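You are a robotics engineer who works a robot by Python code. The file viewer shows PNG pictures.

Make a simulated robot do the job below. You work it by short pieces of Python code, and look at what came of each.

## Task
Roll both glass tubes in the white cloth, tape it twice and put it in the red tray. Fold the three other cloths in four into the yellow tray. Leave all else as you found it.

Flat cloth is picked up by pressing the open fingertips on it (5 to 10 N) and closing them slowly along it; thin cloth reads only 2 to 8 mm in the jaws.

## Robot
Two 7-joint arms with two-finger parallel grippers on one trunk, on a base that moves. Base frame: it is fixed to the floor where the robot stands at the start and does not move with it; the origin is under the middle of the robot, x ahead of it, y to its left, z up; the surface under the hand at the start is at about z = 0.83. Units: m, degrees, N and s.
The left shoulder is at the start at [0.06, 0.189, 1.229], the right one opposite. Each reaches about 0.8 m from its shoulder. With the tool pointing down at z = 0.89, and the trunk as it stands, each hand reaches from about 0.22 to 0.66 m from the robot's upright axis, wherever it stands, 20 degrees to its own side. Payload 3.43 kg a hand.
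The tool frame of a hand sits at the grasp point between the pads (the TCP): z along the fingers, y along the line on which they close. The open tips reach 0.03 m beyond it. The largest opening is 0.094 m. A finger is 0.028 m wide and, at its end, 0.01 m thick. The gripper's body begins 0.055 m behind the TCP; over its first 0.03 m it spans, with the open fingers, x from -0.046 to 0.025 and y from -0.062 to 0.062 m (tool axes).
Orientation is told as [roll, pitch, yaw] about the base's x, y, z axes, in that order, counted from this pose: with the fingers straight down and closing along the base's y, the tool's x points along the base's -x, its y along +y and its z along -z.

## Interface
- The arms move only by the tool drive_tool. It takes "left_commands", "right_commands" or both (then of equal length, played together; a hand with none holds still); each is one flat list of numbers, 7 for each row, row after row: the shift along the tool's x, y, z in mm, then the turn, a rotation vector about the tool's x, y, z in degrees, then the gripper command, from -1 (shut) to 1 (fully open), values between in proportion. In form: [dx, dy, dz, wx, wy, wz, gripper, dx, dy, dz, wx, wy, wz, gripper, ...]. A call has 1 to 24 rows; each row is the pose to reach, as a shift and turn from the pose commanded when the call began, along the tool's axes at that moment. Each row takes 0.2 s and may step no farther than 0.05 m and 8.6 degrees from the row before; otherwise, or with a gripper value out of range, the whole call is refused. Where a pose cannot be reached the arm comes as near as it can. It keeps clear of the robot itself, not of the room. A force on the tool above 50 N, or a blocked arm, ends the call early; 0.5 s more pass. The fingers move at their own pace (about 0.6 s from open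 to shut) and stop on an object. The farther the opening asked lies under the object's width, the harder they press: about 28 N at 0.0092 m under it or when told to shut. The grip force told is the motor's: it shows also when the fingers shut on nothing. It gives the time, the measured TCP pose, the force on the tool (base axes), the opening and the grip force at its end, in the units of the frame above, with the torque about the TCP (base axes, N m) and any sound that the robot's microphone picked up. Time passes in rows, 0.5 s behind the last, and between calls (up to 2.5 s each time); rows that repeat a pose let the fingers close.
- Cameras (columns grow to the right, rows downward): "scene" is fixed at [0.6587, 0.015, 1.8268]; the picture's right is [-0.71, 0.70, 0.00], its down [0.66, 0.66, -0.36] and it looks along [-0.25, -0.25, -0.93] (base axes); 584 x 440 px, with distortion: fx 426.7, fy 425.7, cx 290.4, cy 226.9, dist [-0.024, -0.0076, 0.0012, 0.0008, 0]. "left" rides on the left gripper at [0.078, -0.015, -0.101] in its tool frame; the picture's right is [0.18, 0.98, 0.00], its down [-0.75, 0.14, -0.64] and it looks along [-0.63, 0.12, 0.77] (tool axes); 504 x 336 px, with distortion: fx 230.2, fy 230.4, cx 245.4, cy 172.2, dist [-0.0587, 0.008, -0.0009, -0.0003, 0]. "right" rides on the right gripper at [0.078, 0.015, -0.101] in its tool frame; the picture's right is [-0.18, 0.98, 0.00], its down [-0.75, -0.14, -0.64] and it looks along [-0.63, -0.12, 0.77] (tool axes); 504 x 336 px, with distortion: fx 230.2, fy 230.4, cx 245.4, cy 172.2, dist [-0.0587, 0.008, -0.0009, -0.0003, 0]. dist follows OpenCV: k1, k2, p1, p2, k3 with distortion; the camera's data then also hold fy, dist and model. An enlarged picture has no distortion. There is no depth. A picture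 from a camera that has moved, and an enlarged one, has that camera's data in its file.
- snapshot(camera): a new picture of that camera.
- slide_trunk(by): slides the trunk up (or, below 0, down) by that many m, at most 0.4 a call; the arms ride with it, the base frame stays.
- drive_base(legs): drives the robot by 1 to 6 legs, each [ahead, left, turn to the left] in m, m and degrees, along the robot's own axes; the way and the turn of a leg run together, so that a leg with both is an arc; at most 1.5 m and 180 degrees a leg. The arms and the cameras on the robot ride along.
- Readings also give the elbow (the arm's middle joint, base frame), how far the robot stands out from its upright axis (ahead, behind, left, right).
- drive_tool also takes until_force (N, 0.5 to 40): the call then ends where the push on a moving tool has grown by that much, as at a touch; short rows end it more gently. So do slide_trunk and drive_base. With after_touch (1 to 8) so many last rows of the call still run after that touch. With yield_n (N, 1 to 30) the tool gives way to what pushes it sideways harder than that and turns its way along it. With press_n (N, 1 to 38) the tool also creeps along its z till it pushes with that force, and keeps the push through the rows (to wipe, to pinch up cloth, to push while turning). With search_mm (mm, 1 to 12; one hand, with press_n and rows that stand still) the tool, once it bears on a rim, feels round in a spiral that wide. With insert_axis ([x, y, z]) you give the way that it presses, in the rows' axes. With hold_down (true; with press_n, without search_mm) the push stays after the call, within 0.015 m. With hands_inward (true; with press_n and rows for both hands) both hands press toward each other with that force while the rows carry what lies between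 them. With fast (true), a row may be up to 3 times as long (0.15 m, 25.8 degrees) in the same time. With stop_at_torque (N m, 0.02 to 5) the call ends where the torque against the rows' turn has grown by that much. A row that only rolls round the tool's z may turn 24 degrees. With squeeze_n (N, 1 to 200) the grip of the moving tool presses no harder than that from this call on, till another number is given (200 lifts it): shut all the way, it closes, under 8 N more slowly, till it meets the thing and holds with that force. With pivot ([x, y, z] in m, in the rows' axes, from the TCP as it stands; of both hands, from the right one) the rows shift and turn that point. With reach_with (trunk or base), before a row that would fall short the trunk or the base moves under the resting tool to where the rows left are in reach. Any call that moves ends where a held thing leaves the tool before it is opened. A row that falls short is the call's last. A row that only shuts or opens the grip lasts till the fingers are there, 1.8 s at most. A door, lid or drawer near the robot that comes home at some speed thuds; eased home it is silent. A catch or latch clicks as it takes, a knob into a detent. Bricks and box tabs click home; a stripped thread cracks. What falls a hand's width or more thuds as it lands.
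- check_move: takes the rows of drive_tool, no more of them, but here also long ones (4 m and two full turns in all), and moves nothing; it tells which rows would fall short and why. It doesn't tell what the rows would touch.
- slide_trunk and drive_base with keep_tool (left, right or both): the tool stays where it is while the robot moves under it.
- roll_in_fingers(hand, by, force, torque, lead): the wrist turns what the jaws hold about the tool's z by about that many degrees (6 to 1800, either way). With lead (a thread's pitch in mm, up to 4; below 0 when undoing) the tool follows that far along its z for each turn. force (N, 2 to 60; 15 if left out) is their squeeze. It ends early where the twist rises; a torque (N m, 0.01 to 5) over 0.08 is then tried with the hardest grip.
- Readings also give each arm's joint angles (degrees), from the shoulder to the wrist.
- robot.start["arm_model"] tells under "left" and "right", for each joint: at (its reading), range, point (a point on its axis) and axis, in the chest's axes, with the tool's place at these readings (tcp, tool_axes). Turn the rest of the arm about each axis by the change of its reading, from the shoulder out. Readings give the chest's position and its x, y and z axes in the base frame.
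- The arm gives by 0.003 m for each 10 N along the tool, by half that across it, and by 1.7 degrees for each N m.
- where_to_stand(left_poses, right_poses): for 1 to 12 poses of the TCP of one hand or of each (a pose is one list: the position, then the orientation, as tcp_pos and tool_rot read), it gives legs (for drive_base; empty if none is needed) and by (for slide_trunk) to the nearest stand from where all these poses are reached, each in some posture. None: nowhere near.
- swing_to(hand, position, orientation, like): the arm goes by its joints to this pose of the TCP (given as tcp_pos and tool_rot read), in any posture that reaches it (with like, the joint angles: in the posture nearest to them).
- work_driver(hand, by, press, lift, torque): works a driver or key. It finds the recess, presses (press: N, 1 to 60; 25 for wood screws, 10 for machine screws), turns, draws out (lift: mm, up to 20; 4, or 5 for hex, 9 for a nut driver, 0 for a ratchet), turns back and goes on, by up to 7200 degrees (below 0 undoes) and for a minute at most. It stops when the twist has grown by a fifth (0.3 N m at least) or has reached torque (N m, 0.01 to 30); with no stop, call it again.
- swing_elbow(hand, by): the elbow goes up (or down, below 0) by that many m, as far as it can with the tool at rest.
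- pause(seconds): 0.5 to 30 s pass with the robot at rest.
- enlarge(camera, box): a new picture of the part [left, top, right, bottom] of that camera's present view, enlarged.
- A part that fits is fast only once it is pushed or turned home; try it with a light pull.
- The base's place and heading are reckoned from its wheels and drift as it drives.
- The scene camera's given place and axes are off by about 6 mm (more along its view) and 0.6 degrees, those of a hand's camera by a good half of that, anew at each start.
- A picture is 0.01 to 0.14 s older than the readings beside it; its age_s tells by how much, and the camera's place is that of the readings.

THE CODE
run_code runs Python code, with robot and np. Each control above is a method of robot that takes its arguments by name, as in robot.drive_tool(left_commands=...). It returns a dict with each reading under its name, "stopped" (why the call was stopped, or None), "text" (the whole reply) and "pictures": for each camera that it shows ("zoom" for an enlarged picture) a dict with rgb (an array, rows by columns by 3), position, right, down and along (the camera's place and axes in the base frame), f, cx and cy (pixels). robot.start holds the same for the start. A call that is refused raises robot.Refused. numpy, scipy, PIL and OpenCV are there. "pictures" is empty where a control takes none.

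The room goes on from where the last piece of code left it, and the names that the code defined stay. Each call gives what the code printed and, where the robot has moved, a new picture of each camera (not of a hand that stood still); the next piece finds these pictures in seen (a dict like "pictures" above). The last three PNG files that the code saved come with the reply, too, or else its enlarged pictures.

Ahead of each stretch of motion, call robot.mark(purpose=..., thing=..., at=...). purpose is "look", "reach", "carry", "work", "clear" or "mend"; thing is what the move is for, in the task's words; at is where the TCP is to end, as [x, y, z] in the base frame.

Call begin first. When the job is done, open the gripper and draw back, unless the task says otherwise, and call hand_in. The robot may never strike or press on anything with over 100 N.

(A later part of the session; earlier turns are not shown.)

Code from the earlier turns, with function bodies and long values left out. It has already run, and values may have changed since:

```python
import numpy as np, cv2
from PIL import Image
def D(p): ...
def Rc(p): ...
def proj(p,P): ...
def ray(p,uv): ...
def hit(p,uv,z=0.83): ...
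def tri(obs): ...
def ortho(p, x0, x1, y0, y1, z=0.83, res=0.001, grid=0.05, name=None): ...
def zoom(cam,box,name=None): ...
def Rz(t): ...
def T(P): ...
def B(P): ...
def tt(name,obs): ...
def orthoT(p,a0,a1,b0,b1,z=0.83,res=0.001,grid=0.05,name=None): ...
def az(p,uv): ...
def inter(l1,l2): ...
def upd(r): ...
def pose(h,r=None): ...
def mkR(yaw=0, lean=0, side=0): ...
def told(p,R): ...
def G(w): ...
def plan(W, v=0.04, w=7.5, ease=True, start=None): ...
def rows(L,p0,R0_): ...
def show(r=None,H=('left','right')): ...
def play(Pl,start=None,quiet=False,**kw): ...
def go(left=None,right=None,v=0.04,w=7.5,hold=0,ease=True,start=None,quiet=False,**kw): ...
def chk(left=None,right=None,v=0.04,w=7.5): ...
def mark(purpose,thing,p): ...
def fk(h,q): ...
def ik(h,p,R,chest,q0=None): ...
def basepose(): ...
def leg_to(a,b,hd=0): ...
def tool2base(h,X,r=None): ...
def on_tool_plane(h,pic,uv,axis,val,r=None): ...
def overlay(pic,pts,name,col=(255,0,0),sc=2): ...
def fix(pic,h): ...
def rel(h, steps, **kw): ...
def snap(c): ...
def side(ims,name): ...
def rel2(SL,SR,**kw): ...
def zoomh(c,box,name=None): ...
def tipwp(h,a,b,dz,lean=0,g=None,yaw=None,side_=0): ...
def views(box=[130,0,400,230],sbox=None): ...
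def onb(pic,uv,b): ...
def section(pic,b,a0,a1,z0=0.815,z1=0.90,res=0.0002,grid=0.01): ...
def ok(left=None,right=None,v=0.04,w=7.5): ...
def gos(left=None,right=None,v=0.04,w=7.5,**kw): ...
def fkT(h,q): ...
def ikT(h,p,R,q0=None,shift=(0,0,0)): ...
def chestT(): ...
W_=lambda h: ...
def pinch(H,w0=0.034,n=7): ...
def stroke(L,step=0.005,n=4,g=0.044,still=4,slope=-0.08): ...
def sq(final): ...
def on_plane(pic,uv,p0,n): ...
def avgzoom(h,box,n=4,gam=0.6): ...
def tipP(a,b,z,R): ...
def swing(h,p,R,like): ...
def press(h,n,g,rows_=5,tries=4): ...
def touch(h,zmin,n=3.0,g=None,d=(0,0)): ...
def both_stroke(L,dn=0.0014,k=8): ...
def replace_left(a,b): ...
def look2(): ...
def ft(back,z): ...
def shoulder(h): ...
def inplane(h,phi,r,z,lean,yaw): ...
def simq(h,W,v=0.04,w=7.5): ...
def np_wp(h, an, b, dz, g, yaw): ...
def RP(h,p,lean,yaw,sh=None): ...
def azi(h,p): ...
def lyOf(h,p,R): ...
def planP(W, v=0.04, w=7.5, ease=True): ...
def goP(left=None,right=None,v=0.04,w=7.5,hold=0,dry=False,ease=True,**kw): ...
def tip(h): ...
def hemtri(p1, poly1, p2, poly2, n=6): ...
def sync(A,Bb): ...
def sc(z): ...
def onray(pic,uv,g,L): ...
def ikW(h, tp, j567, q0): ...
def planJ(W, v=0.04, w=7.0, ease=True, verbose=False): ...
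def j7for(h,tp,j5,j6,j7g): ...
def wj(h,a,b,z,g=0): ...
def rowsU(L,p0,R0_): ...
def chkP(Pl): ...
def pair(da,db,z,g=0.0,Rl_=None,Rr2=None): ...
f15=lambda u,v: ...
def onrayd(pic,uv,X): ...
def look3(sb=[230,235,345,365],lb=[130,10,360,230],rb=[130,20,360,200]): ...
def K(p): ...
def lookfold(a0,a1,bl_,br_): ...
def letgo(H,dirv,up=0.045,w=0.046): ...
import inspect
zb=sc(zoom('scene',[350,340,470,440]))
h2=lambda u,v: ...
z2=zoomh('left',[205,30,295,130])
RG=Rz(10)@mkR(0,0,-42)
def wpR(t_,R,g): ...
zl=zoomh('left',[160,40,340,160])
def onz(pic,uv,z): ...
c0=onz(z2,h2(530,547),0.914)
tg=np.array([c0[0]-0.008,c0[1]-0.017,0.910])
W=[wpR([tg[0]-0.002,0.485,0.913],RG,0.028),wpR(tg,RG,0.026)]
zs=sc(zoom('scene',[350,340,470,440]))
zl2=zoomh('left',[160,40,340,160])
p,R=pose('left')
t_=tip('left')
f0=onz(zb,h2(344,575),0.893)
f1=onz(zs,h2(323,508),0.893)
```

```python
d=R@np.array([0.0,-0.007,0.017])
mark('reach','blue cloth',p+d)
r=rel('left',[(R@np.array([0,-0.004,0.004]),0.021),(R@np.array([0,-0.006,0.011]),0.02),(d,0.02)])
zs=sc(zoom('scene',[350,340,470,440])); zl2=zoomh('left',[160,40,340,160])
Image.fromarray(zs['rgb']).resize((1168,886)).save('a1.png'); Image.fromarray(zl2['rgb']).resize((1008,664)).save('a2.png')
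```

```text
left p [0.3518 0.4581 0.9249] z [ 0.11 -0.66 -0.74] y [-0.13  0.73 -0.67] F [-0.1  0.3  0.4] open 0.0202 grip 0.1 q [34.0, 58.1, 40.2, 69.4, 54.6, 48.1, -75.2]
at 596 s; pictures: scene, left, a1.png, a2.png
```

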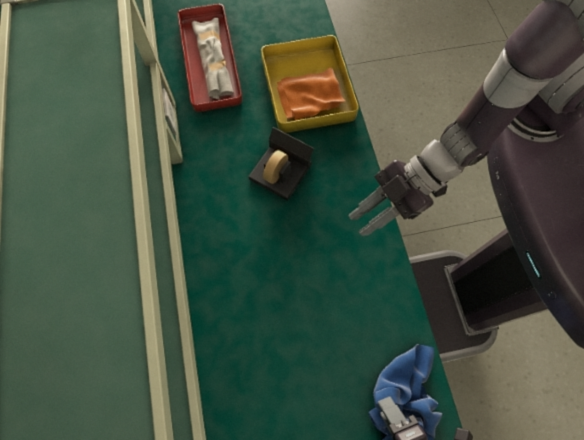

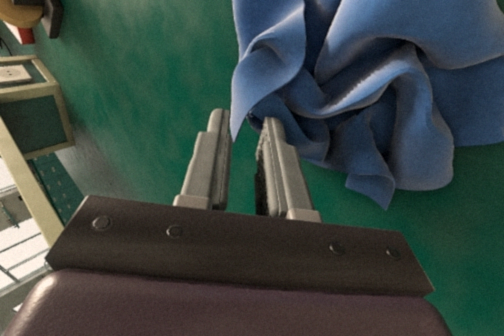

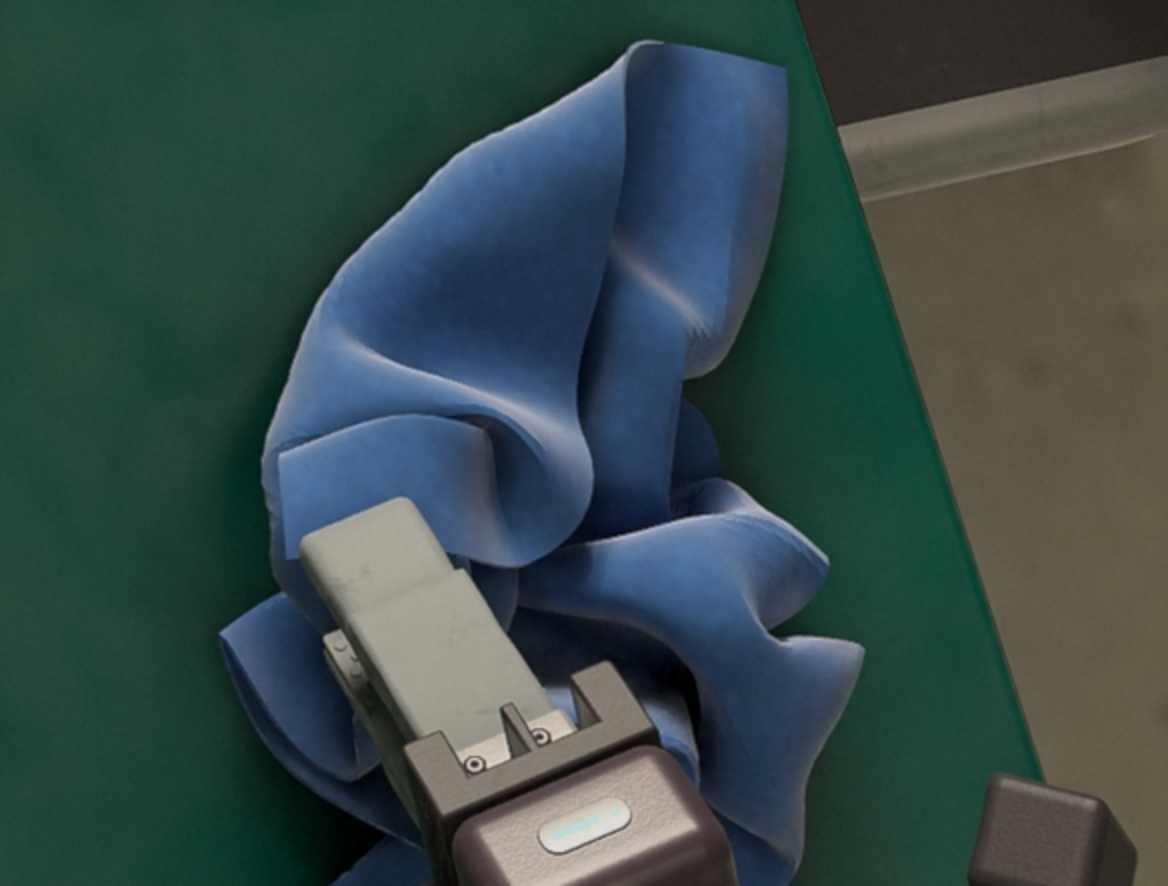

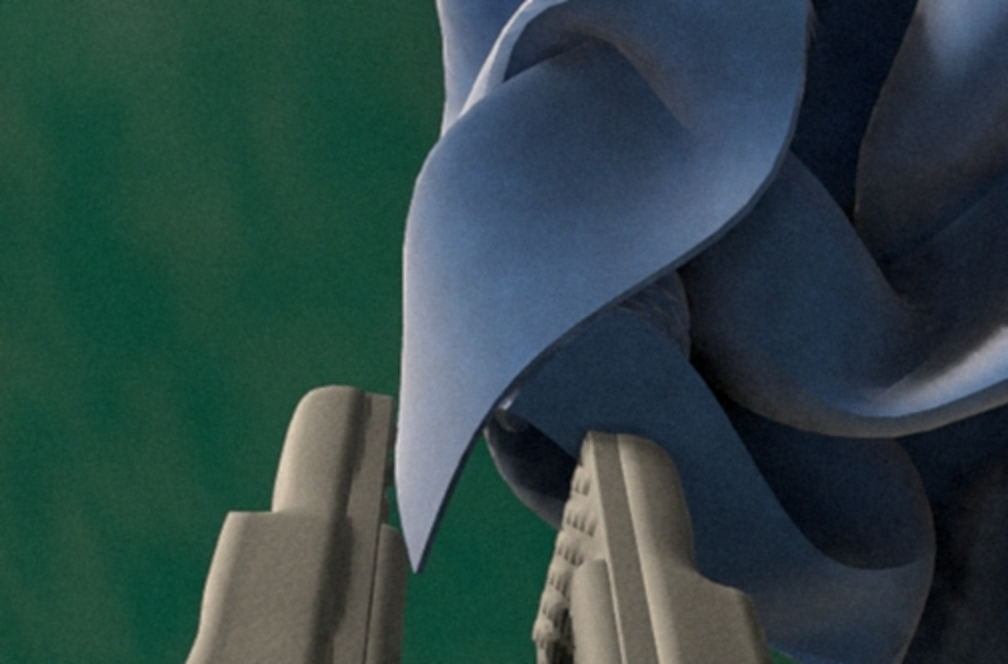

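```python
def recal(pic,obs):
    # shift of the scene camera so that its rays pass through known points
    q=dict(pic); D_=np.mean([X-onrayd(pic,uv,X) for uv,X in obs],axis=0); q['position']=np.array(pic['position'])+B(D_); return q,D_
_,Dsc=recal(zb,[(h2(344,575),np.array([0.3541,0.4468,0.9068])),(h2(217,633),np.array([0.3762,0.4534,0.8595]))]); print(Dsc)
def sc2(pic):
    q=dict(pic); q['position']=np.array(pic['position'])+B(Dsc); return q
zq=sc2(zs); p,R=pose('left'); t_=tip('left')
def tool(X): return (R.T@(X-t_)*1000).round(1)
for nm,a_,b_ in [('corner',(287,557),(418,572)),('fold end',(280,455),(397,460)),('upper finger near tip',(405,497),(390,397)),('hemA',(510,566),(740,220))]:
    X,e=tri([(zq,h2(*a_)),(zl2,h2(*b_))]); print(nm,T(X).round(4),tool(T(X)),np.round(e,1).tolist())
hemtri(zq,[h2(273,570),h2(295,600),h2(320,627)],zl2,[h2(485,430),h2(492,460),h2(515,500),h2(555,527)],n=3)
hemtri(zq,[h2(470,570),h2(485,600)],zl2,[h2(500,410),h2(560,450),h2(590,470)],n=3)
hemtri(zq,[h2(517,570),h2(518,600),h2(510,625)],zl2,[h2(620,305),h2(690,350),h2(750,450),h2(810,540),h2(870,568)],n=3)
print('lower tip inner',t_+R@[0,0.01,0],'outer',t_+R@[0,0.02,0], 'near outer',t_+R@[0.014,0.02,0])
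```

```text
[-0.0108  0.0043  0.0022]
corner [0.3639 0.4373 0.9079] [-8.4 -5.4 -2.2] [[1.2, -4.0], [3.3, 6.7]]
fold end [0.3594 0.4189 0.8977] [ -0.9 -11.5  17. ] [[-1.0, 2.6], [-2.0, -4.5]]
upper finger near tip [0.337  0.4315 0.9184] [ 19.1 -13.3  -9.3] [[-0.1, 0.3], [-0.2, -0.6]]
hemA [0.3112 0.4506 0.896 ] [41.2 18.9 -8.2] [[1.8, -3.8], [3.0, 9.7]]
[136. 285.] [0.363 0.44  0.884] 18.6
[147. 300.] [0.36  0.445 0.89 ] 36.9
[160. 313.] [0.356 0.45  0.896] 53.0
[235. 285.] [0.327 0.449 0.921] 0.1
[238. 292.] [0.327 0.452 0.922] 0.2
[242. 300.] [0.326 0.456 0.922] 0.2
[258. 285.] [0.315 0.452 0.914] 0.2
[259. 299.] [0.316 0.458 0.911] 0.1
[255. 312.] [0.319 0.463 0.91 ] 0.2
lower tip inner [0.3539 0.4457 0.8959] outer [0.3526 0.453  0.8892] near outer [0.3388 0.4506 0.8892]
at 596 s; pictures: none, as the robot has not moved
```

```python
mark('reach','blue cloth',p+[0.009,-0.008,0.004])
r=rel('left',[([0.005,0.0,0.004],0.02),([0.009,-0.002,0.006],0.02),([0.009,-0.008,0.004],0.02)])
def lk():
    global zs,zl2
    zs=sc2(sc(zoom('scene',[350,340,470,440]))); zl2=zoomh('left',[160,40,340,160])
    Image.fromarray(zs['rgb']).resize((1168,886)).save('a1.png'); Image.fromarray(zl2['rgb']).resize((1008,664)).save('a2.png')
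lk()
```

```text
left p [0.3603 0.4498 0.9289] z [ 0.11 -0.66 -0.74] y [-0.13  0.73 -0.67] F [-0.2  0.3  0.2] open 0.0202 grip 0.0 q [32.3, 57.6, 40.1, 69.5, 55.7, 48.2, -74.2]
at 597 s; pictures: scene, left, a1.png, a2.png
```

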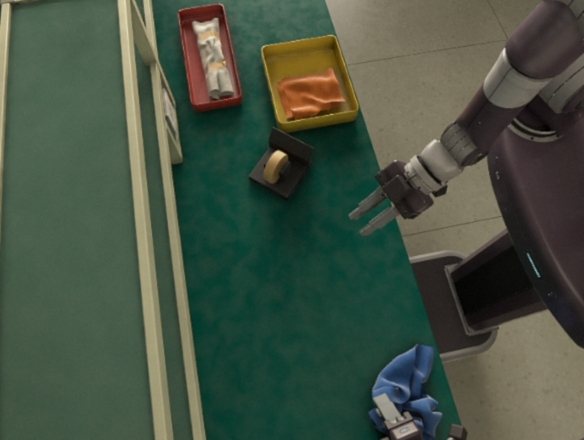

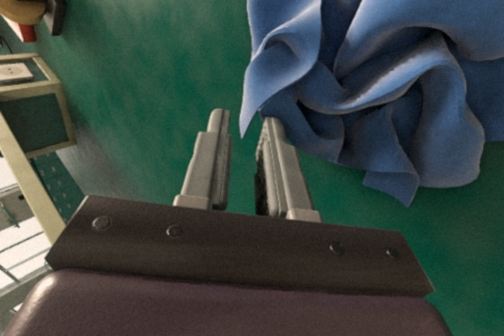

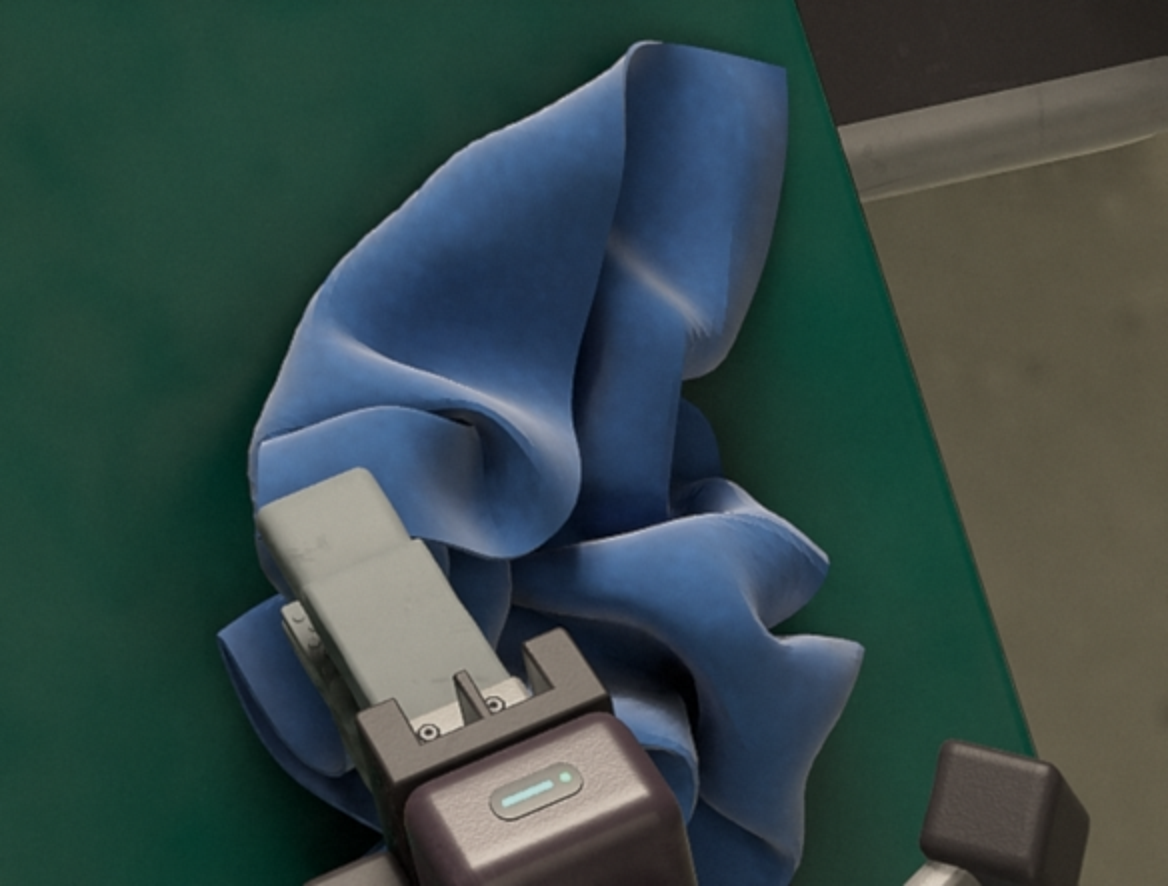

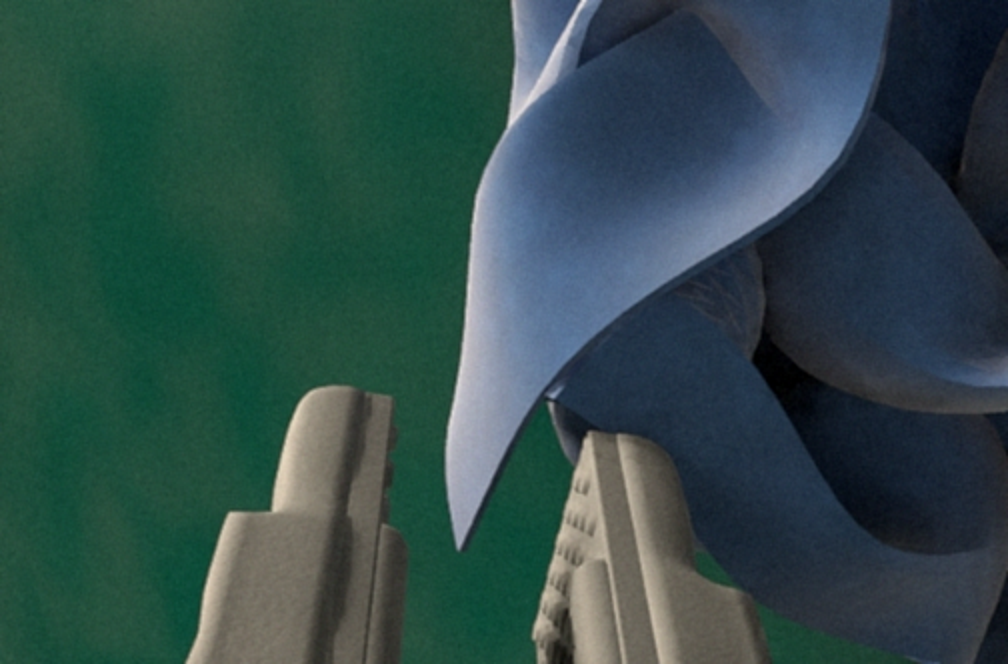

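```python
p,R=pose('left')
mark('reach','blue cloth',p+R@np.array([0.002,-0.001,0.008]))
r=rel('left',[(R@np.array([0.001,0,0.002]),0.014),(R@np.array([0.002,-0.001,0.006]),0.009),(R@np.array([0.002,-0.001,0.008]),0.004),(R@np.array([0.002,-0.001,0.008]),0.0),(R@np.array([0.002,-0.001,0.008]),0.0)])
lk()
```

```text
left p [0.3599 0.4435 0.9235] z [ 0.11 -0.66 -0.74] y [-0.13  0.73 -0.67] F [-0.1  0.4  0. ] open 0.0 grip 22.2 q [31.5, 58.2, 40.6, 69.1, 56.8, 47.8, -74.7]
at 599 s; pictures: scene, left, a1.png, a2.png
```

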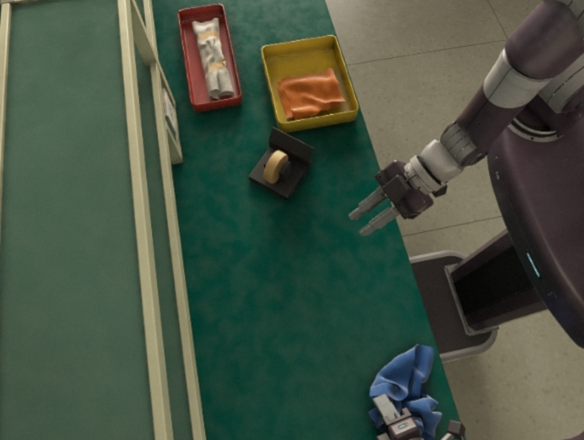

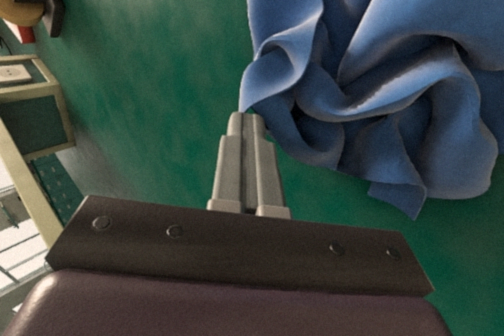

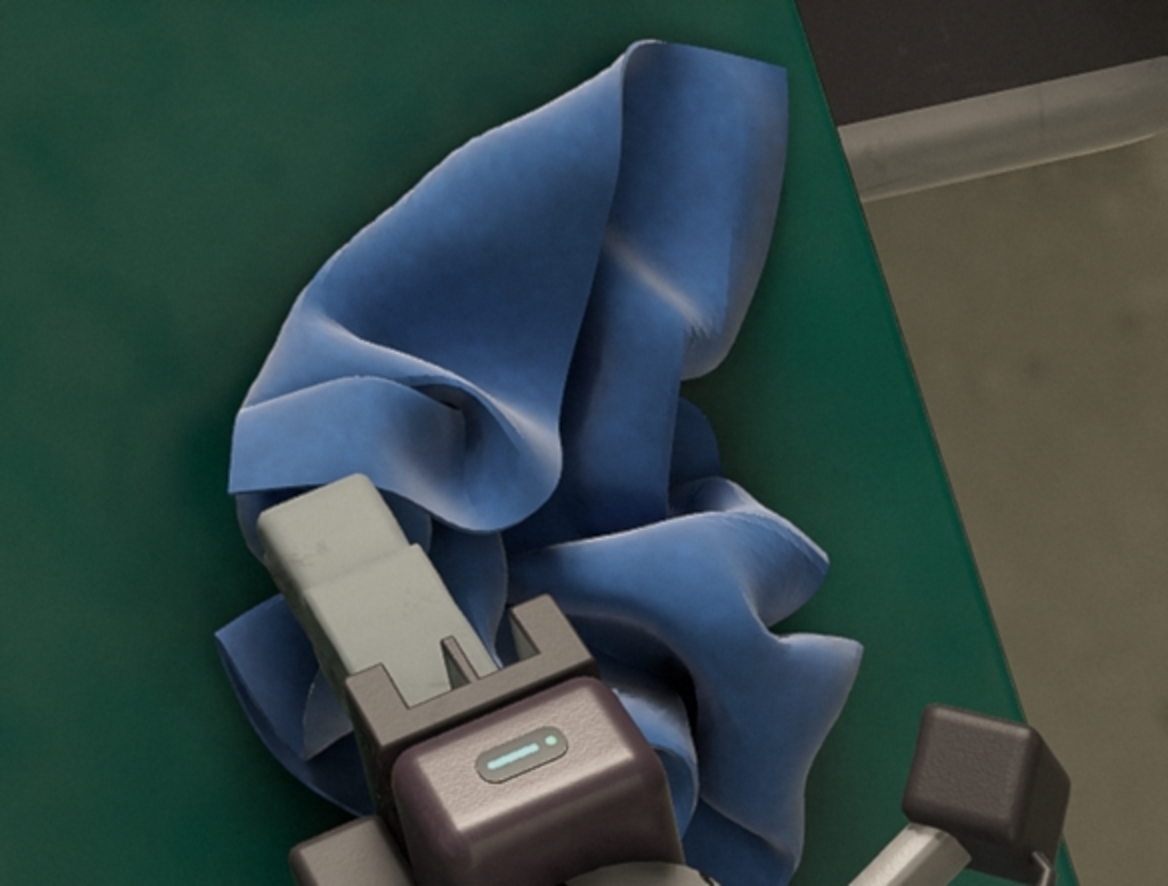

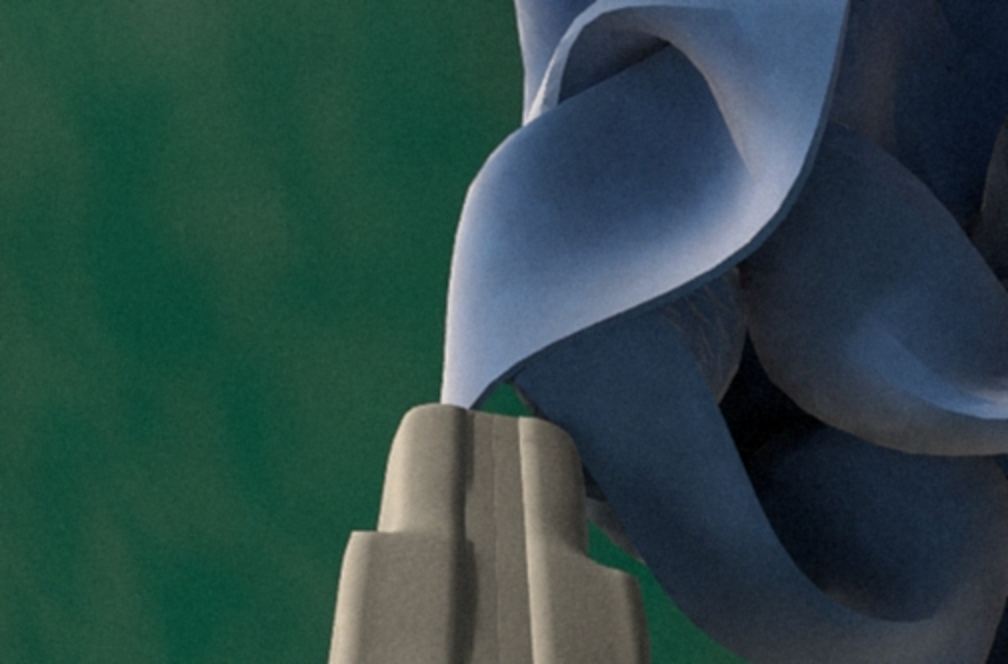

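```python
p,R=pose('left')
mark('mend','blue cloth',p)
r=rel('left',[([0,0,0],0.014),([0,0,0],0.028),([0,0,0],0.028)])
lk()
```

```text
left p [0.3596 0.4434 0.9233] z [ 0.12 -0.66 -0.74] y [-0.12  0.73 -0.67] F [-0.2  0.3  0.1] open 0.0279 grip 0.0 q [31.7, 58.2, 40.8, 69.0, 57.2, 47.9, -75.4]
at 600 s; pictures: scene, left, a1.png, a2.png
```

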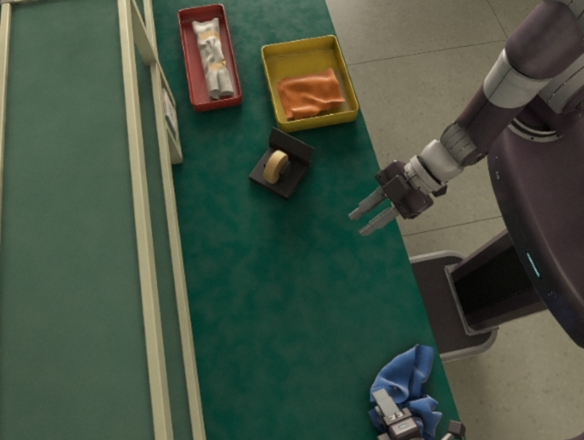

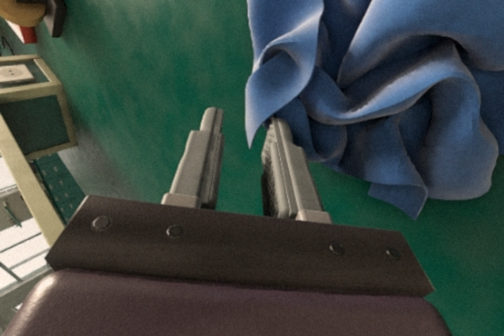

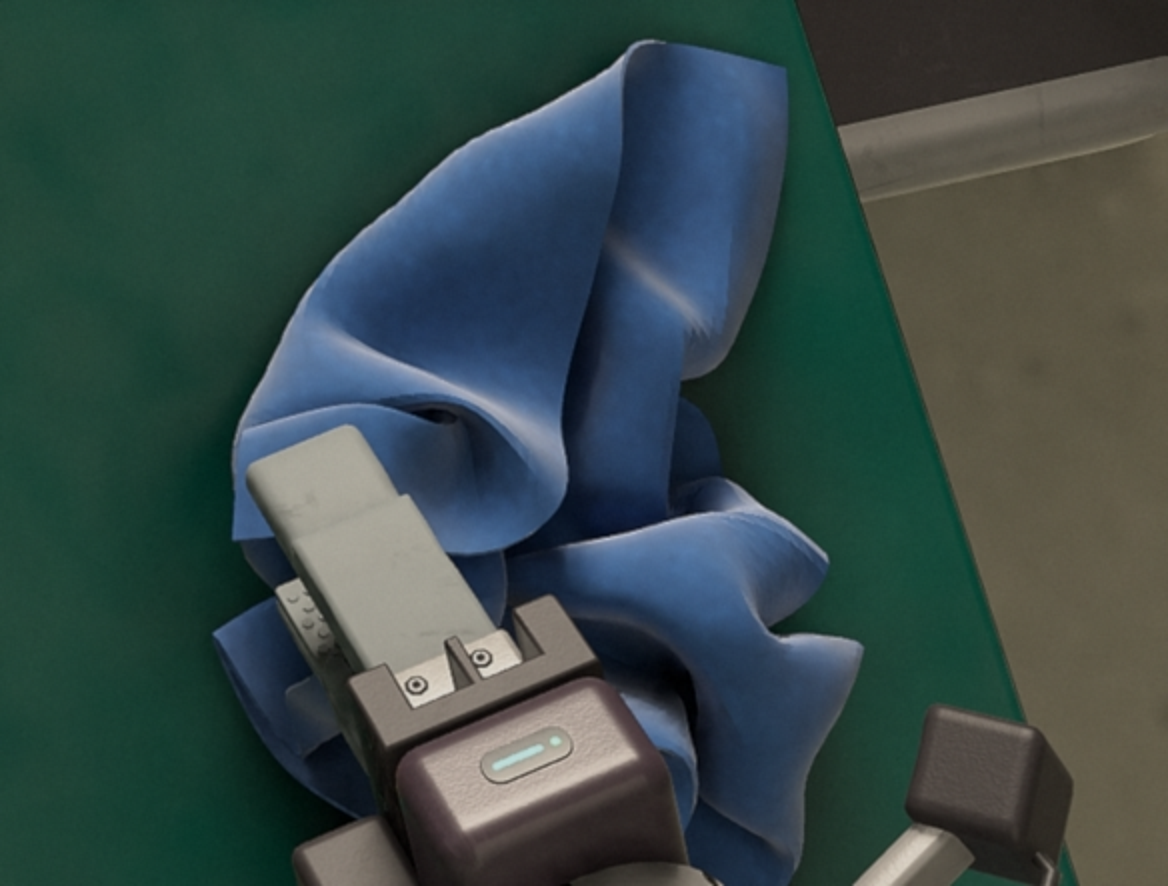

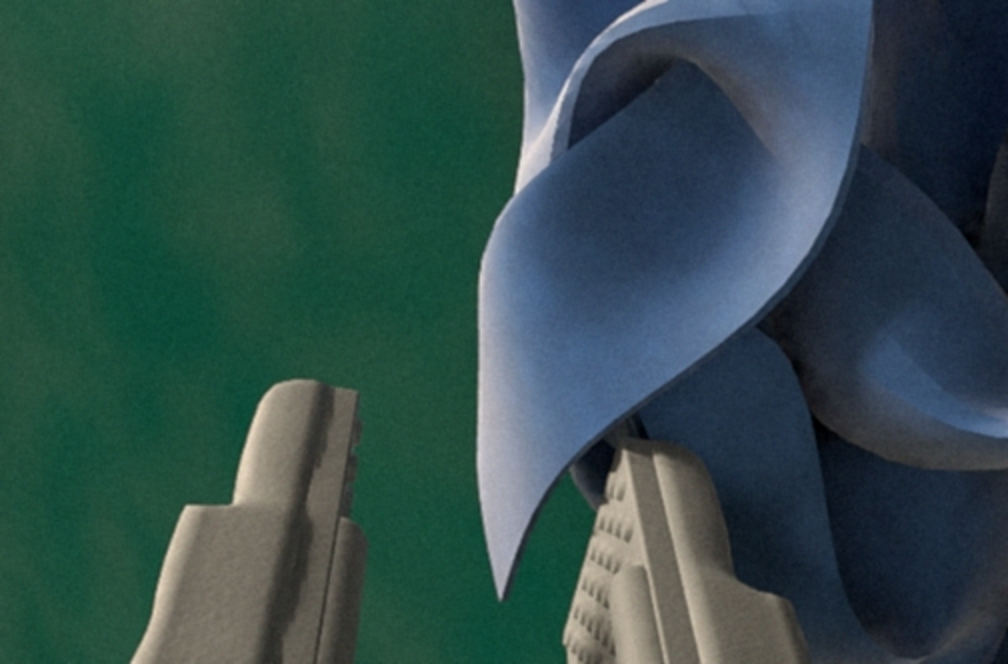

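```python
p,R=pose('left'); t_=tip('left')
for nm,a_,b_ in [('corner',(233,540),(501,600)),('fold end',(243,432),(478,465)),('upper finger near tip',(350,425),(357,392)),('hemA',(490,552),(790,285))]:
    X,e=tri([(zs,h2(*a_)),(zl2,h2(*b_))]); print(nm,T(X).round(4),tool(T(X)),np.round(e,1).tolist())
for y in (-0.014,0,0.014):
  for x in (-0.014,0.014):
    print(x,y,[ (proj(zl2,B(t_+R@[x,y,z]))*2).round().tolist() for z in (0,-0.01)], (proj(zs,B(t_+R@[x,y,0]))*2).round())
```

```text
corner [0.3733 0.4313 0.8986] [-11.4   6.2  -2.1] [[1.3, -5.3], [4.4, 8.3]]
fold end [0.3649 0.4123 0.8895] [ 0.2 -0.5 16.3] [[-0.6, 1.9], [-1.5, -3.1]]
upper finger near tip [0.3453 0.4143 0.9193] [ 19.1 -16.8  -9.4] [[-0.3, 0.7], [-0.6, -1.5]]
hemA [0.3172 0.4468 0.9035] [ 41.3  21.  -22.6] [[0.9, -2.1], [2.1, 5.6]]
-0.014 -0.014 [[351.0, 599.0], [345.0, 645.0]] [204. 464.]
0.014 -0.014 [[380.0, 399.0], [375.0, 439.0]] [313. 416.]
-0.014 0 [[458.0, 616.0], [458.0, 662.0]] [216. 508.]
0.014 0 [[501.0, 419.0], [502.0, 461.0]] [325. 461.]
-0.014 0.014 [[563.0, 632.0], [568.0, 679.0]] [228. 552.]
0.014 0.014 [[618.0, 440.0], [626.0, 482.0]] [336. 504.]
at 600 s; pictures: none, as the robot has not moved
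```

```python
zs0=sc(zoom('scene',[350,340,470,440]))
im=Image.fromarray(zs0['rgb']).resize((1168,886)); from PIL import ImageDraw
dr=ImageDraw.Draw(im)
for y in (-0.024,-0.014,0.014):
    P=[proj(zs0,B(t_+R@[x,y,z]))*2+0.5 for x,z in ((-0.014,-0.03),(-0.014,0),(0.014,0),(0.014,-0.03))]; dr.line([tuple(x) for x in P],fill={-0.024:'red',-0.014:'yellow',0.014:'cyan'}[y])
im.crop((150,350,650,800)).resize((1000,900)).save('a1.png')
im=Image.fromarray(zl2['rgb']).resize((1008,664)); dr=ImageDraw.Draw(im)
for y in (-0.024,-0.014,0.014,0.024):
    P=[proj(zl2,B(t_+R@[x,y,z]))*2+0.5 for x,z in ((-0.014,-0.03),(-0.014,0),(0.014,0),(0.014,-0.03))]; dr.line([tuple(x) for x in P],fill={-0.024:'red',-0.014:'yellow',0.014:'cyan',0.024:'red'}[y])
im.save('a2.png')
```

```text
at 600 s; pictures: a1.png, a2.png
```

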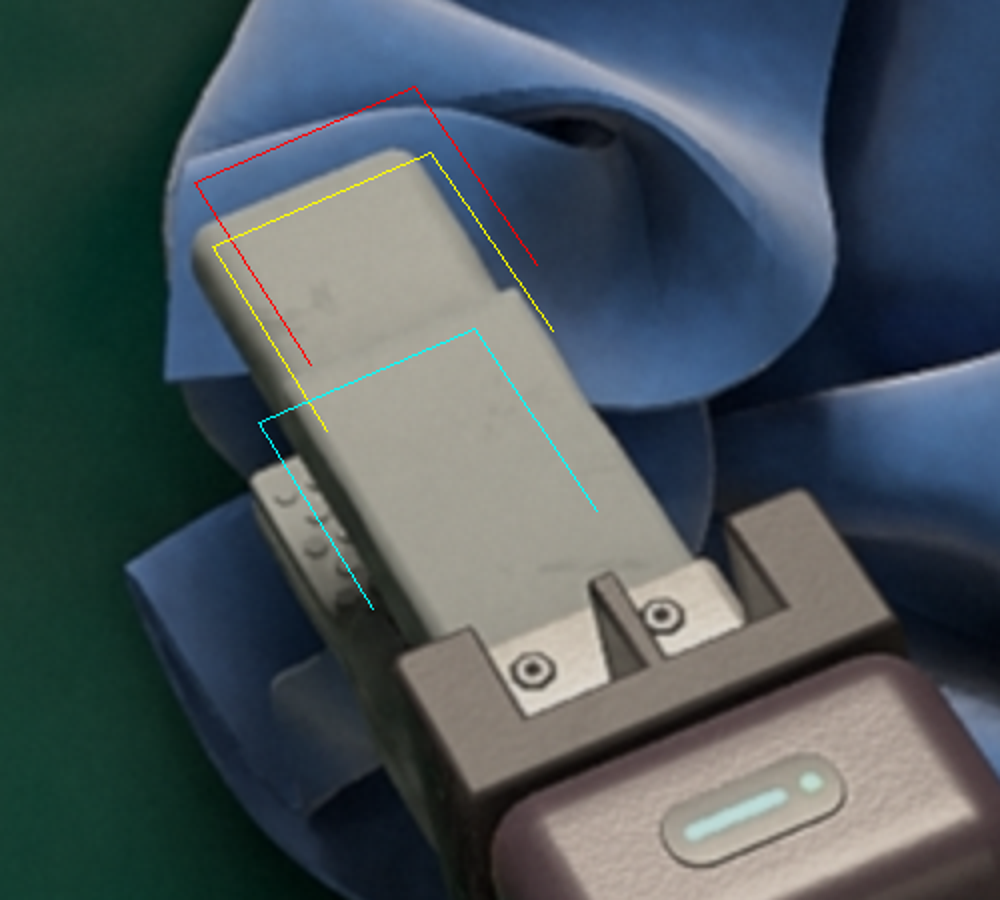

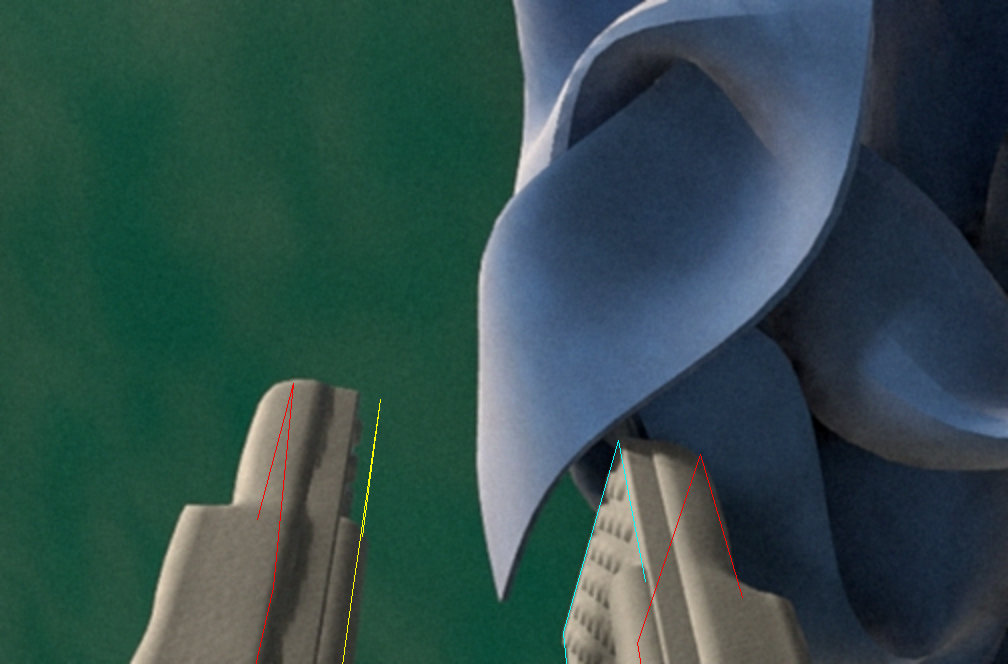

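```python
_,Dsc=recal(zs0,[(h2(276,587.5),t_+R@[-0.014,0.014,0])]); print(Dsc)
zs=sc2(zs0)
for nm,a_,b_ in [('corner',(233,540),(501,600)),('fold end',(243,432),(478,465)),('hemA',(490,552),(790,285))]:
    X,e=tri([(zs,h2(*a_)),(zl2,h2(*b_))]); print(nm,T(X).round(4),tool(T(X)),np.round(e,1).tolist())
def hemtool(p1,poly1,p2,poly2,n=6):
    def dens(P,k=200):
        P=np.array(P,float); s=np.r_[0,np.cumsum(np.linalg.norm(np.diff(P,axis=0),axis=1))]; u=np.linspace(0,s[-1],k); return np.c_[np.interp(u,s,P[:,0]),np.interp(u,s,P[:,1])]
    A=dens(poly1,n); Bq=dens(poly2,100)
    for a in A:
        best=min(((np.abs(tri([(p1,a),(p2,b)])[1]).sum(),i) for i,b in enumerate(Bq)))
        X=T(tri([(p1,a),(p2,Bq[best[1]])])[0]); print((a*2).round(),(Bq[best[1]]*2).round(),X.round(3),tool(X),round(best[0],1))
hemtool(zl2,[h2(501,600),h2(535,515),h2(570,467),h2(630,415),h2(700,365),h2(760,320)],zs,[h2(233,540),h2(280,538),h2(380,542),h2(450,554),h2(500,550),h2(550,520)],n=7)
print('under')
hemtool(zl2,[h2(572,472),h2(585,495),h2(598,507)],zs,[h2(241,542),h2(250,565),h2(275,588)],n=3)
print('first look'); 
zq=sc2(zb)
for n,a_,b_ in [('top corner',(347,716),(530,547)),('fold end',(344,575),(467,642)),('second',(217,633),(574,523))]:
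    tt(n,[(zq,h2(*a_)),(z2,h2(*b_))])
```

```text
[-0.0023 -0.0052  0.    ]
corner [0.3815 0.4241 0.8884] [-18.2   6.7  11.2] [[0.2, -0.7], [0.6, 1.1]]
fold end [0.3726 0.4042 0.8785] [-6.   0.1 30.7] [[-1.6, 4.7], [-3.4, -7.2]]
hemA [0.3232 0.4393 0.8872] [36.7 25.8 -4.8] [[-0.1, 0.3], [-0.2, -0.7]]
[500. 600.] [242. 539.] [0.38  0.425 0.89 ] [-16.5   6.2   9.2] 0.3
[525. 539.] [315. 539.] [0.364 0.428 0.896] [-1.7  6.2  1. ] 0.2
[557. 483.] [374. 541.] [0.352 0.431 0.9  ] [10.1  7.3 -5.4] 0.5
[603. 437.] [413. 547.] [0.343 0.434 0.9  ] [18.  10.5 -8.5] 0.3
[654. 397.] [443. 552.] [0.336 0.436 0.898] [24.1 14.4 -9.7] 0.2
[707. 359.] [456. 553.] [0.332 0.437 0.893] [28.1 19.4 -6.8] 0.2
[760. 320.] [469. 552.] [0.328 0.438 0.887] [32.1 24.4 -3.8] 0.5
under
[572. 472.] [240. 542.] [0.374 0.421 0.87 ] [-9.7 18.2 25.8] 44.4
[582. 491.] [240. 542.] [0.374 0.423 0.869] [-10.8  19.5  25.5] 32.5
[598. 506.] [240. 542.] [0.375 0.424 0.868] [-11.7  21.3  25.8] 21.3
first look
top corner [0.3653 0.4643 0.895 ] [array([ 3.4, -3.3]), array([ 5.1, -1.7])]
fold end [0.3569 0.4365 0.8876] [array([ 2.2, -1.8]), array([ 2.9, -0.8])]
second [0.3814 0.4461 0.8378] [array([ 2.4, -2.5]), array([ 3.3, -1.2])]
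at 600 s; pictures: none, as the robot has not moved
```

```python
mark('mend','blue cloth',p+R@np.array([-0.012,0.004,0.02]))
r=rel('left',[(R@np.array([-0.007,0.002,0.002]),0.022),(R@np.array([-0.011,0.003,0.010]),0.019),(R@np.array([-0.012,0.004,0.020]),0.018)])
lk(); p,R=pose('left'); t_=tip('left')
```

```text
left p [0.3735 0.4355 0.9059] z [ 0.11 -0.66 -0.74] y [-0.12  0.73 -0.67] F [-0.2  0.2  0.4] open 0.0189 grip 0.1 q [29.4, 62.7, 39.2, 65.0, 58.0, 47.8, -73.5]
at 602 s; pictures: scene, left, a1.png, a2.png
```

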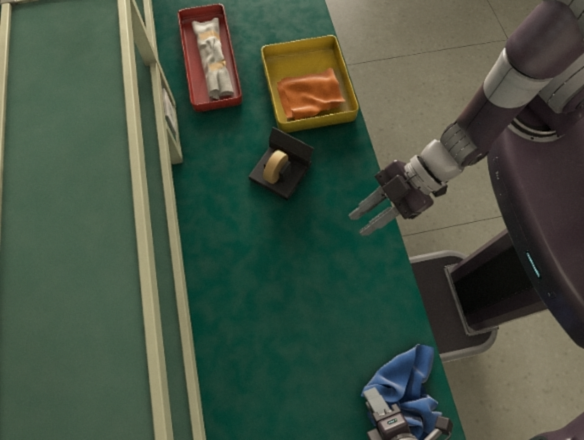

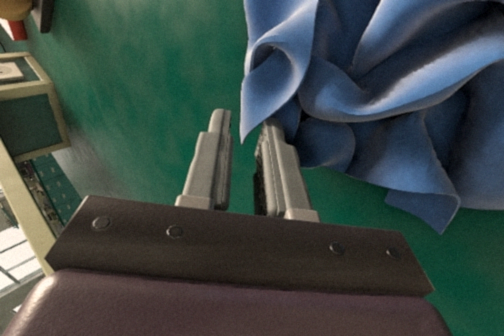

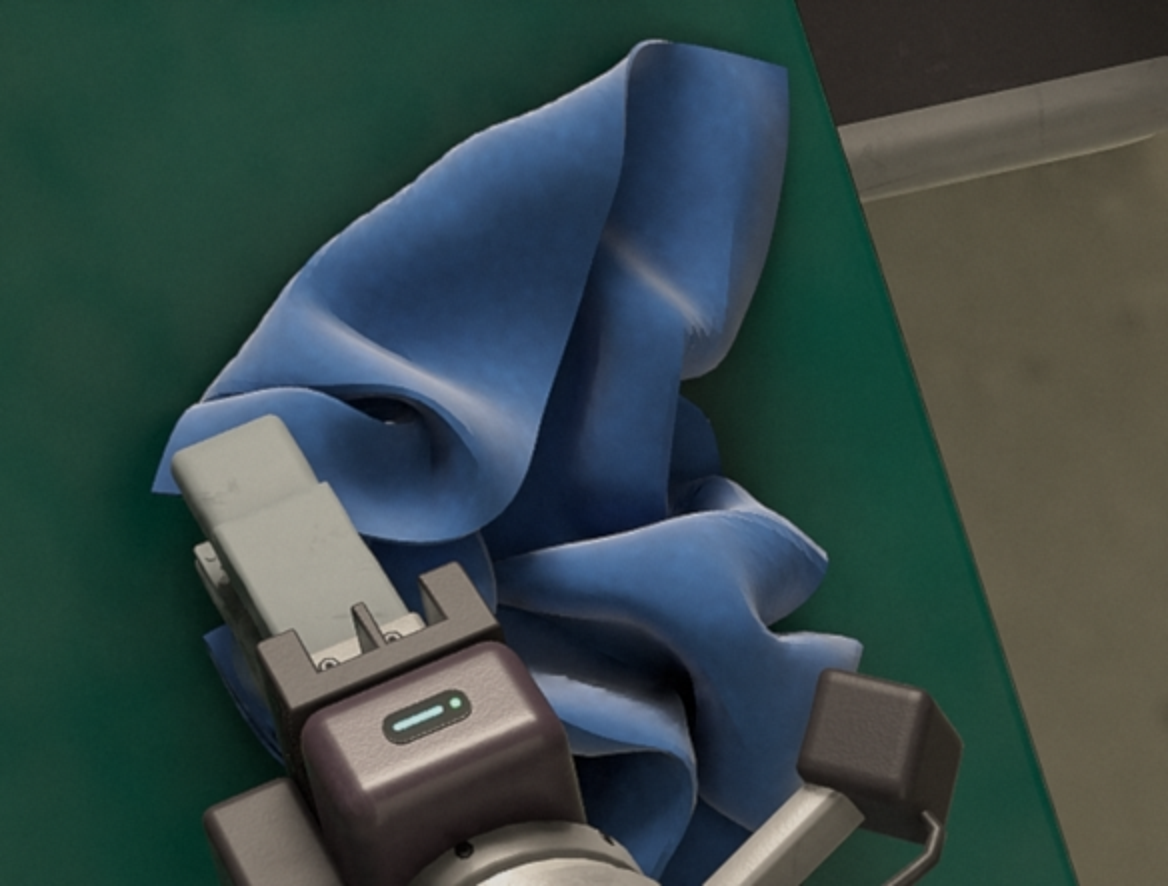

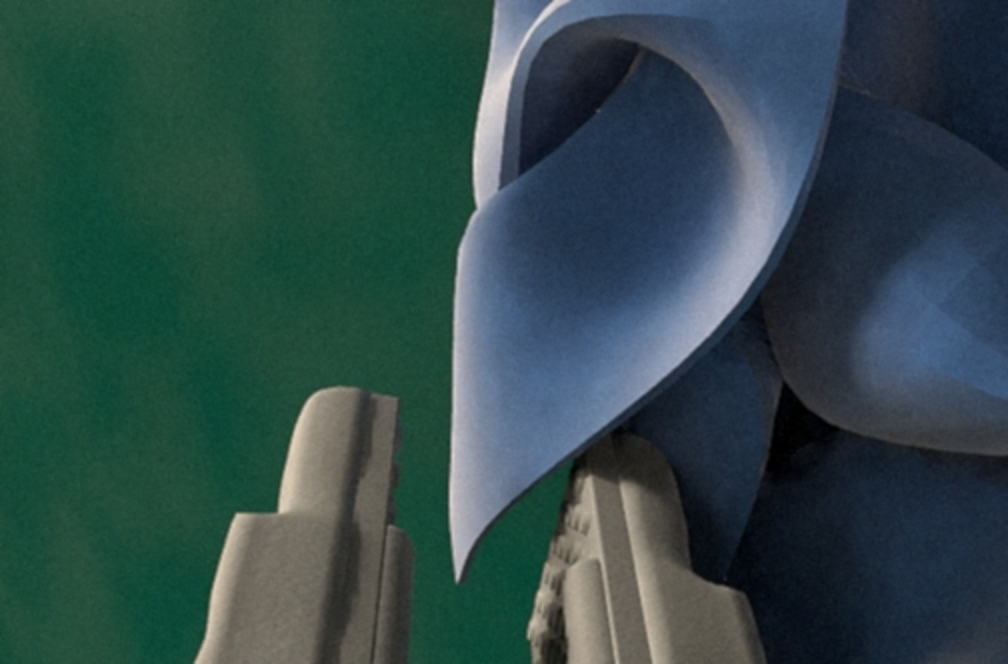

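```python
im=Image.fromarray(zs['rgb']).resize((1168,886))
print((proj(zs,B(t_+R@[-0.014,0.0095,0]))*2).round(), 'seen',(193,547))
for nm,a_,b_ in [('corner',(152,491),(459,583)),('hemA',(440,541),(740,310))]:
    X,e=tri([(zs,h2(*a_)),(zl2,h2(*b_))]); print(nm,T(X).round(4),tool(T(X)),np.round(e,1).tolist())
hemtool(zl2,[h2(459,583),h2(475,540),h2(500,513),h2(580,455),h2(660,390),h2(740,310)],zs,[h2(152,491),h2(185,494),h2(270,510),h2(360,533),h2(420,542),h2(470,535),h2(510,505)],n=8)
```

```text
[193. 548.] seen (193, 547)
corner [0.3953 0.4106 0.8742] [-17.3   0.3  12.4] [[0.2, -0.5], [0.4, 0.8]]
hemA [0.3343 0.4349 0.8876] [ 38.7  16.7 -20.4] [[-0.3, 1.1], [-1.0, -2.5]]
[458. 582.] [159. 491.] [0.394 0.411 0.876] [-16.    0.   10.8] 0.1
[482. 531.] [256. 507.] [0.374 0.419 0.888] [ 2.  -0.2 -5.3] 0.3
[525. 494.] [296. 516.] [0.366 0.423 0.888] [ 9.9  3.2 -9.4] 0.3
[571. 461.] [329. 525.] [0.359 0.426 0.888] [ 16.3   6.7 -12.2] 0.2
[615. 426.] [362. 533.] [0.352 0.429 0.889] [ 22.7   9.7 -15.4] 0.3
[659. 390.] [384. 536.] [0.346 0.431 0.887] [ 27.5  12.9 -16. ] 0.5
[699. 350.] [411. 540.] [0.34  0.433 0.887] [ 33.   15.2 -17.9] 0.2
[740. 310.] [429. 540.] [0.336 0.434 0.885] [ 37.4  17.7 -17.8] 0.3
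at 602 s; pictures: none, as the robot has not moved
```

```python
mark('mend','blue cloth',p+R@np.array([0.0,0.008,0.001]))
y_=lambda k,z=0:R@np.array([0,k,z])
r=rel('left',[(y_(0.002),0.014),(y_(0.005,0.001),0.008),(y_(0.008,0.001),0.002),(y_(0.008,0.001),0.0),(y_(0.008,0.001),0.0)])
lk(); p,R=pose('left'); t_=tip('left')
```

```text
left p [0.3728 0.4407 0.9001] z [ 0.11 -0.66 -0.74] y [-0.13  0.73 -0.67] F [-0.1  0.4  0.4] open 0.0018 grip 28.1 q [30.2, 64.6, 38.3, 63.6, 56.7, 48.5, -72.8]
at 603 s; pictures: scene, left, a1.png, a2.png
```

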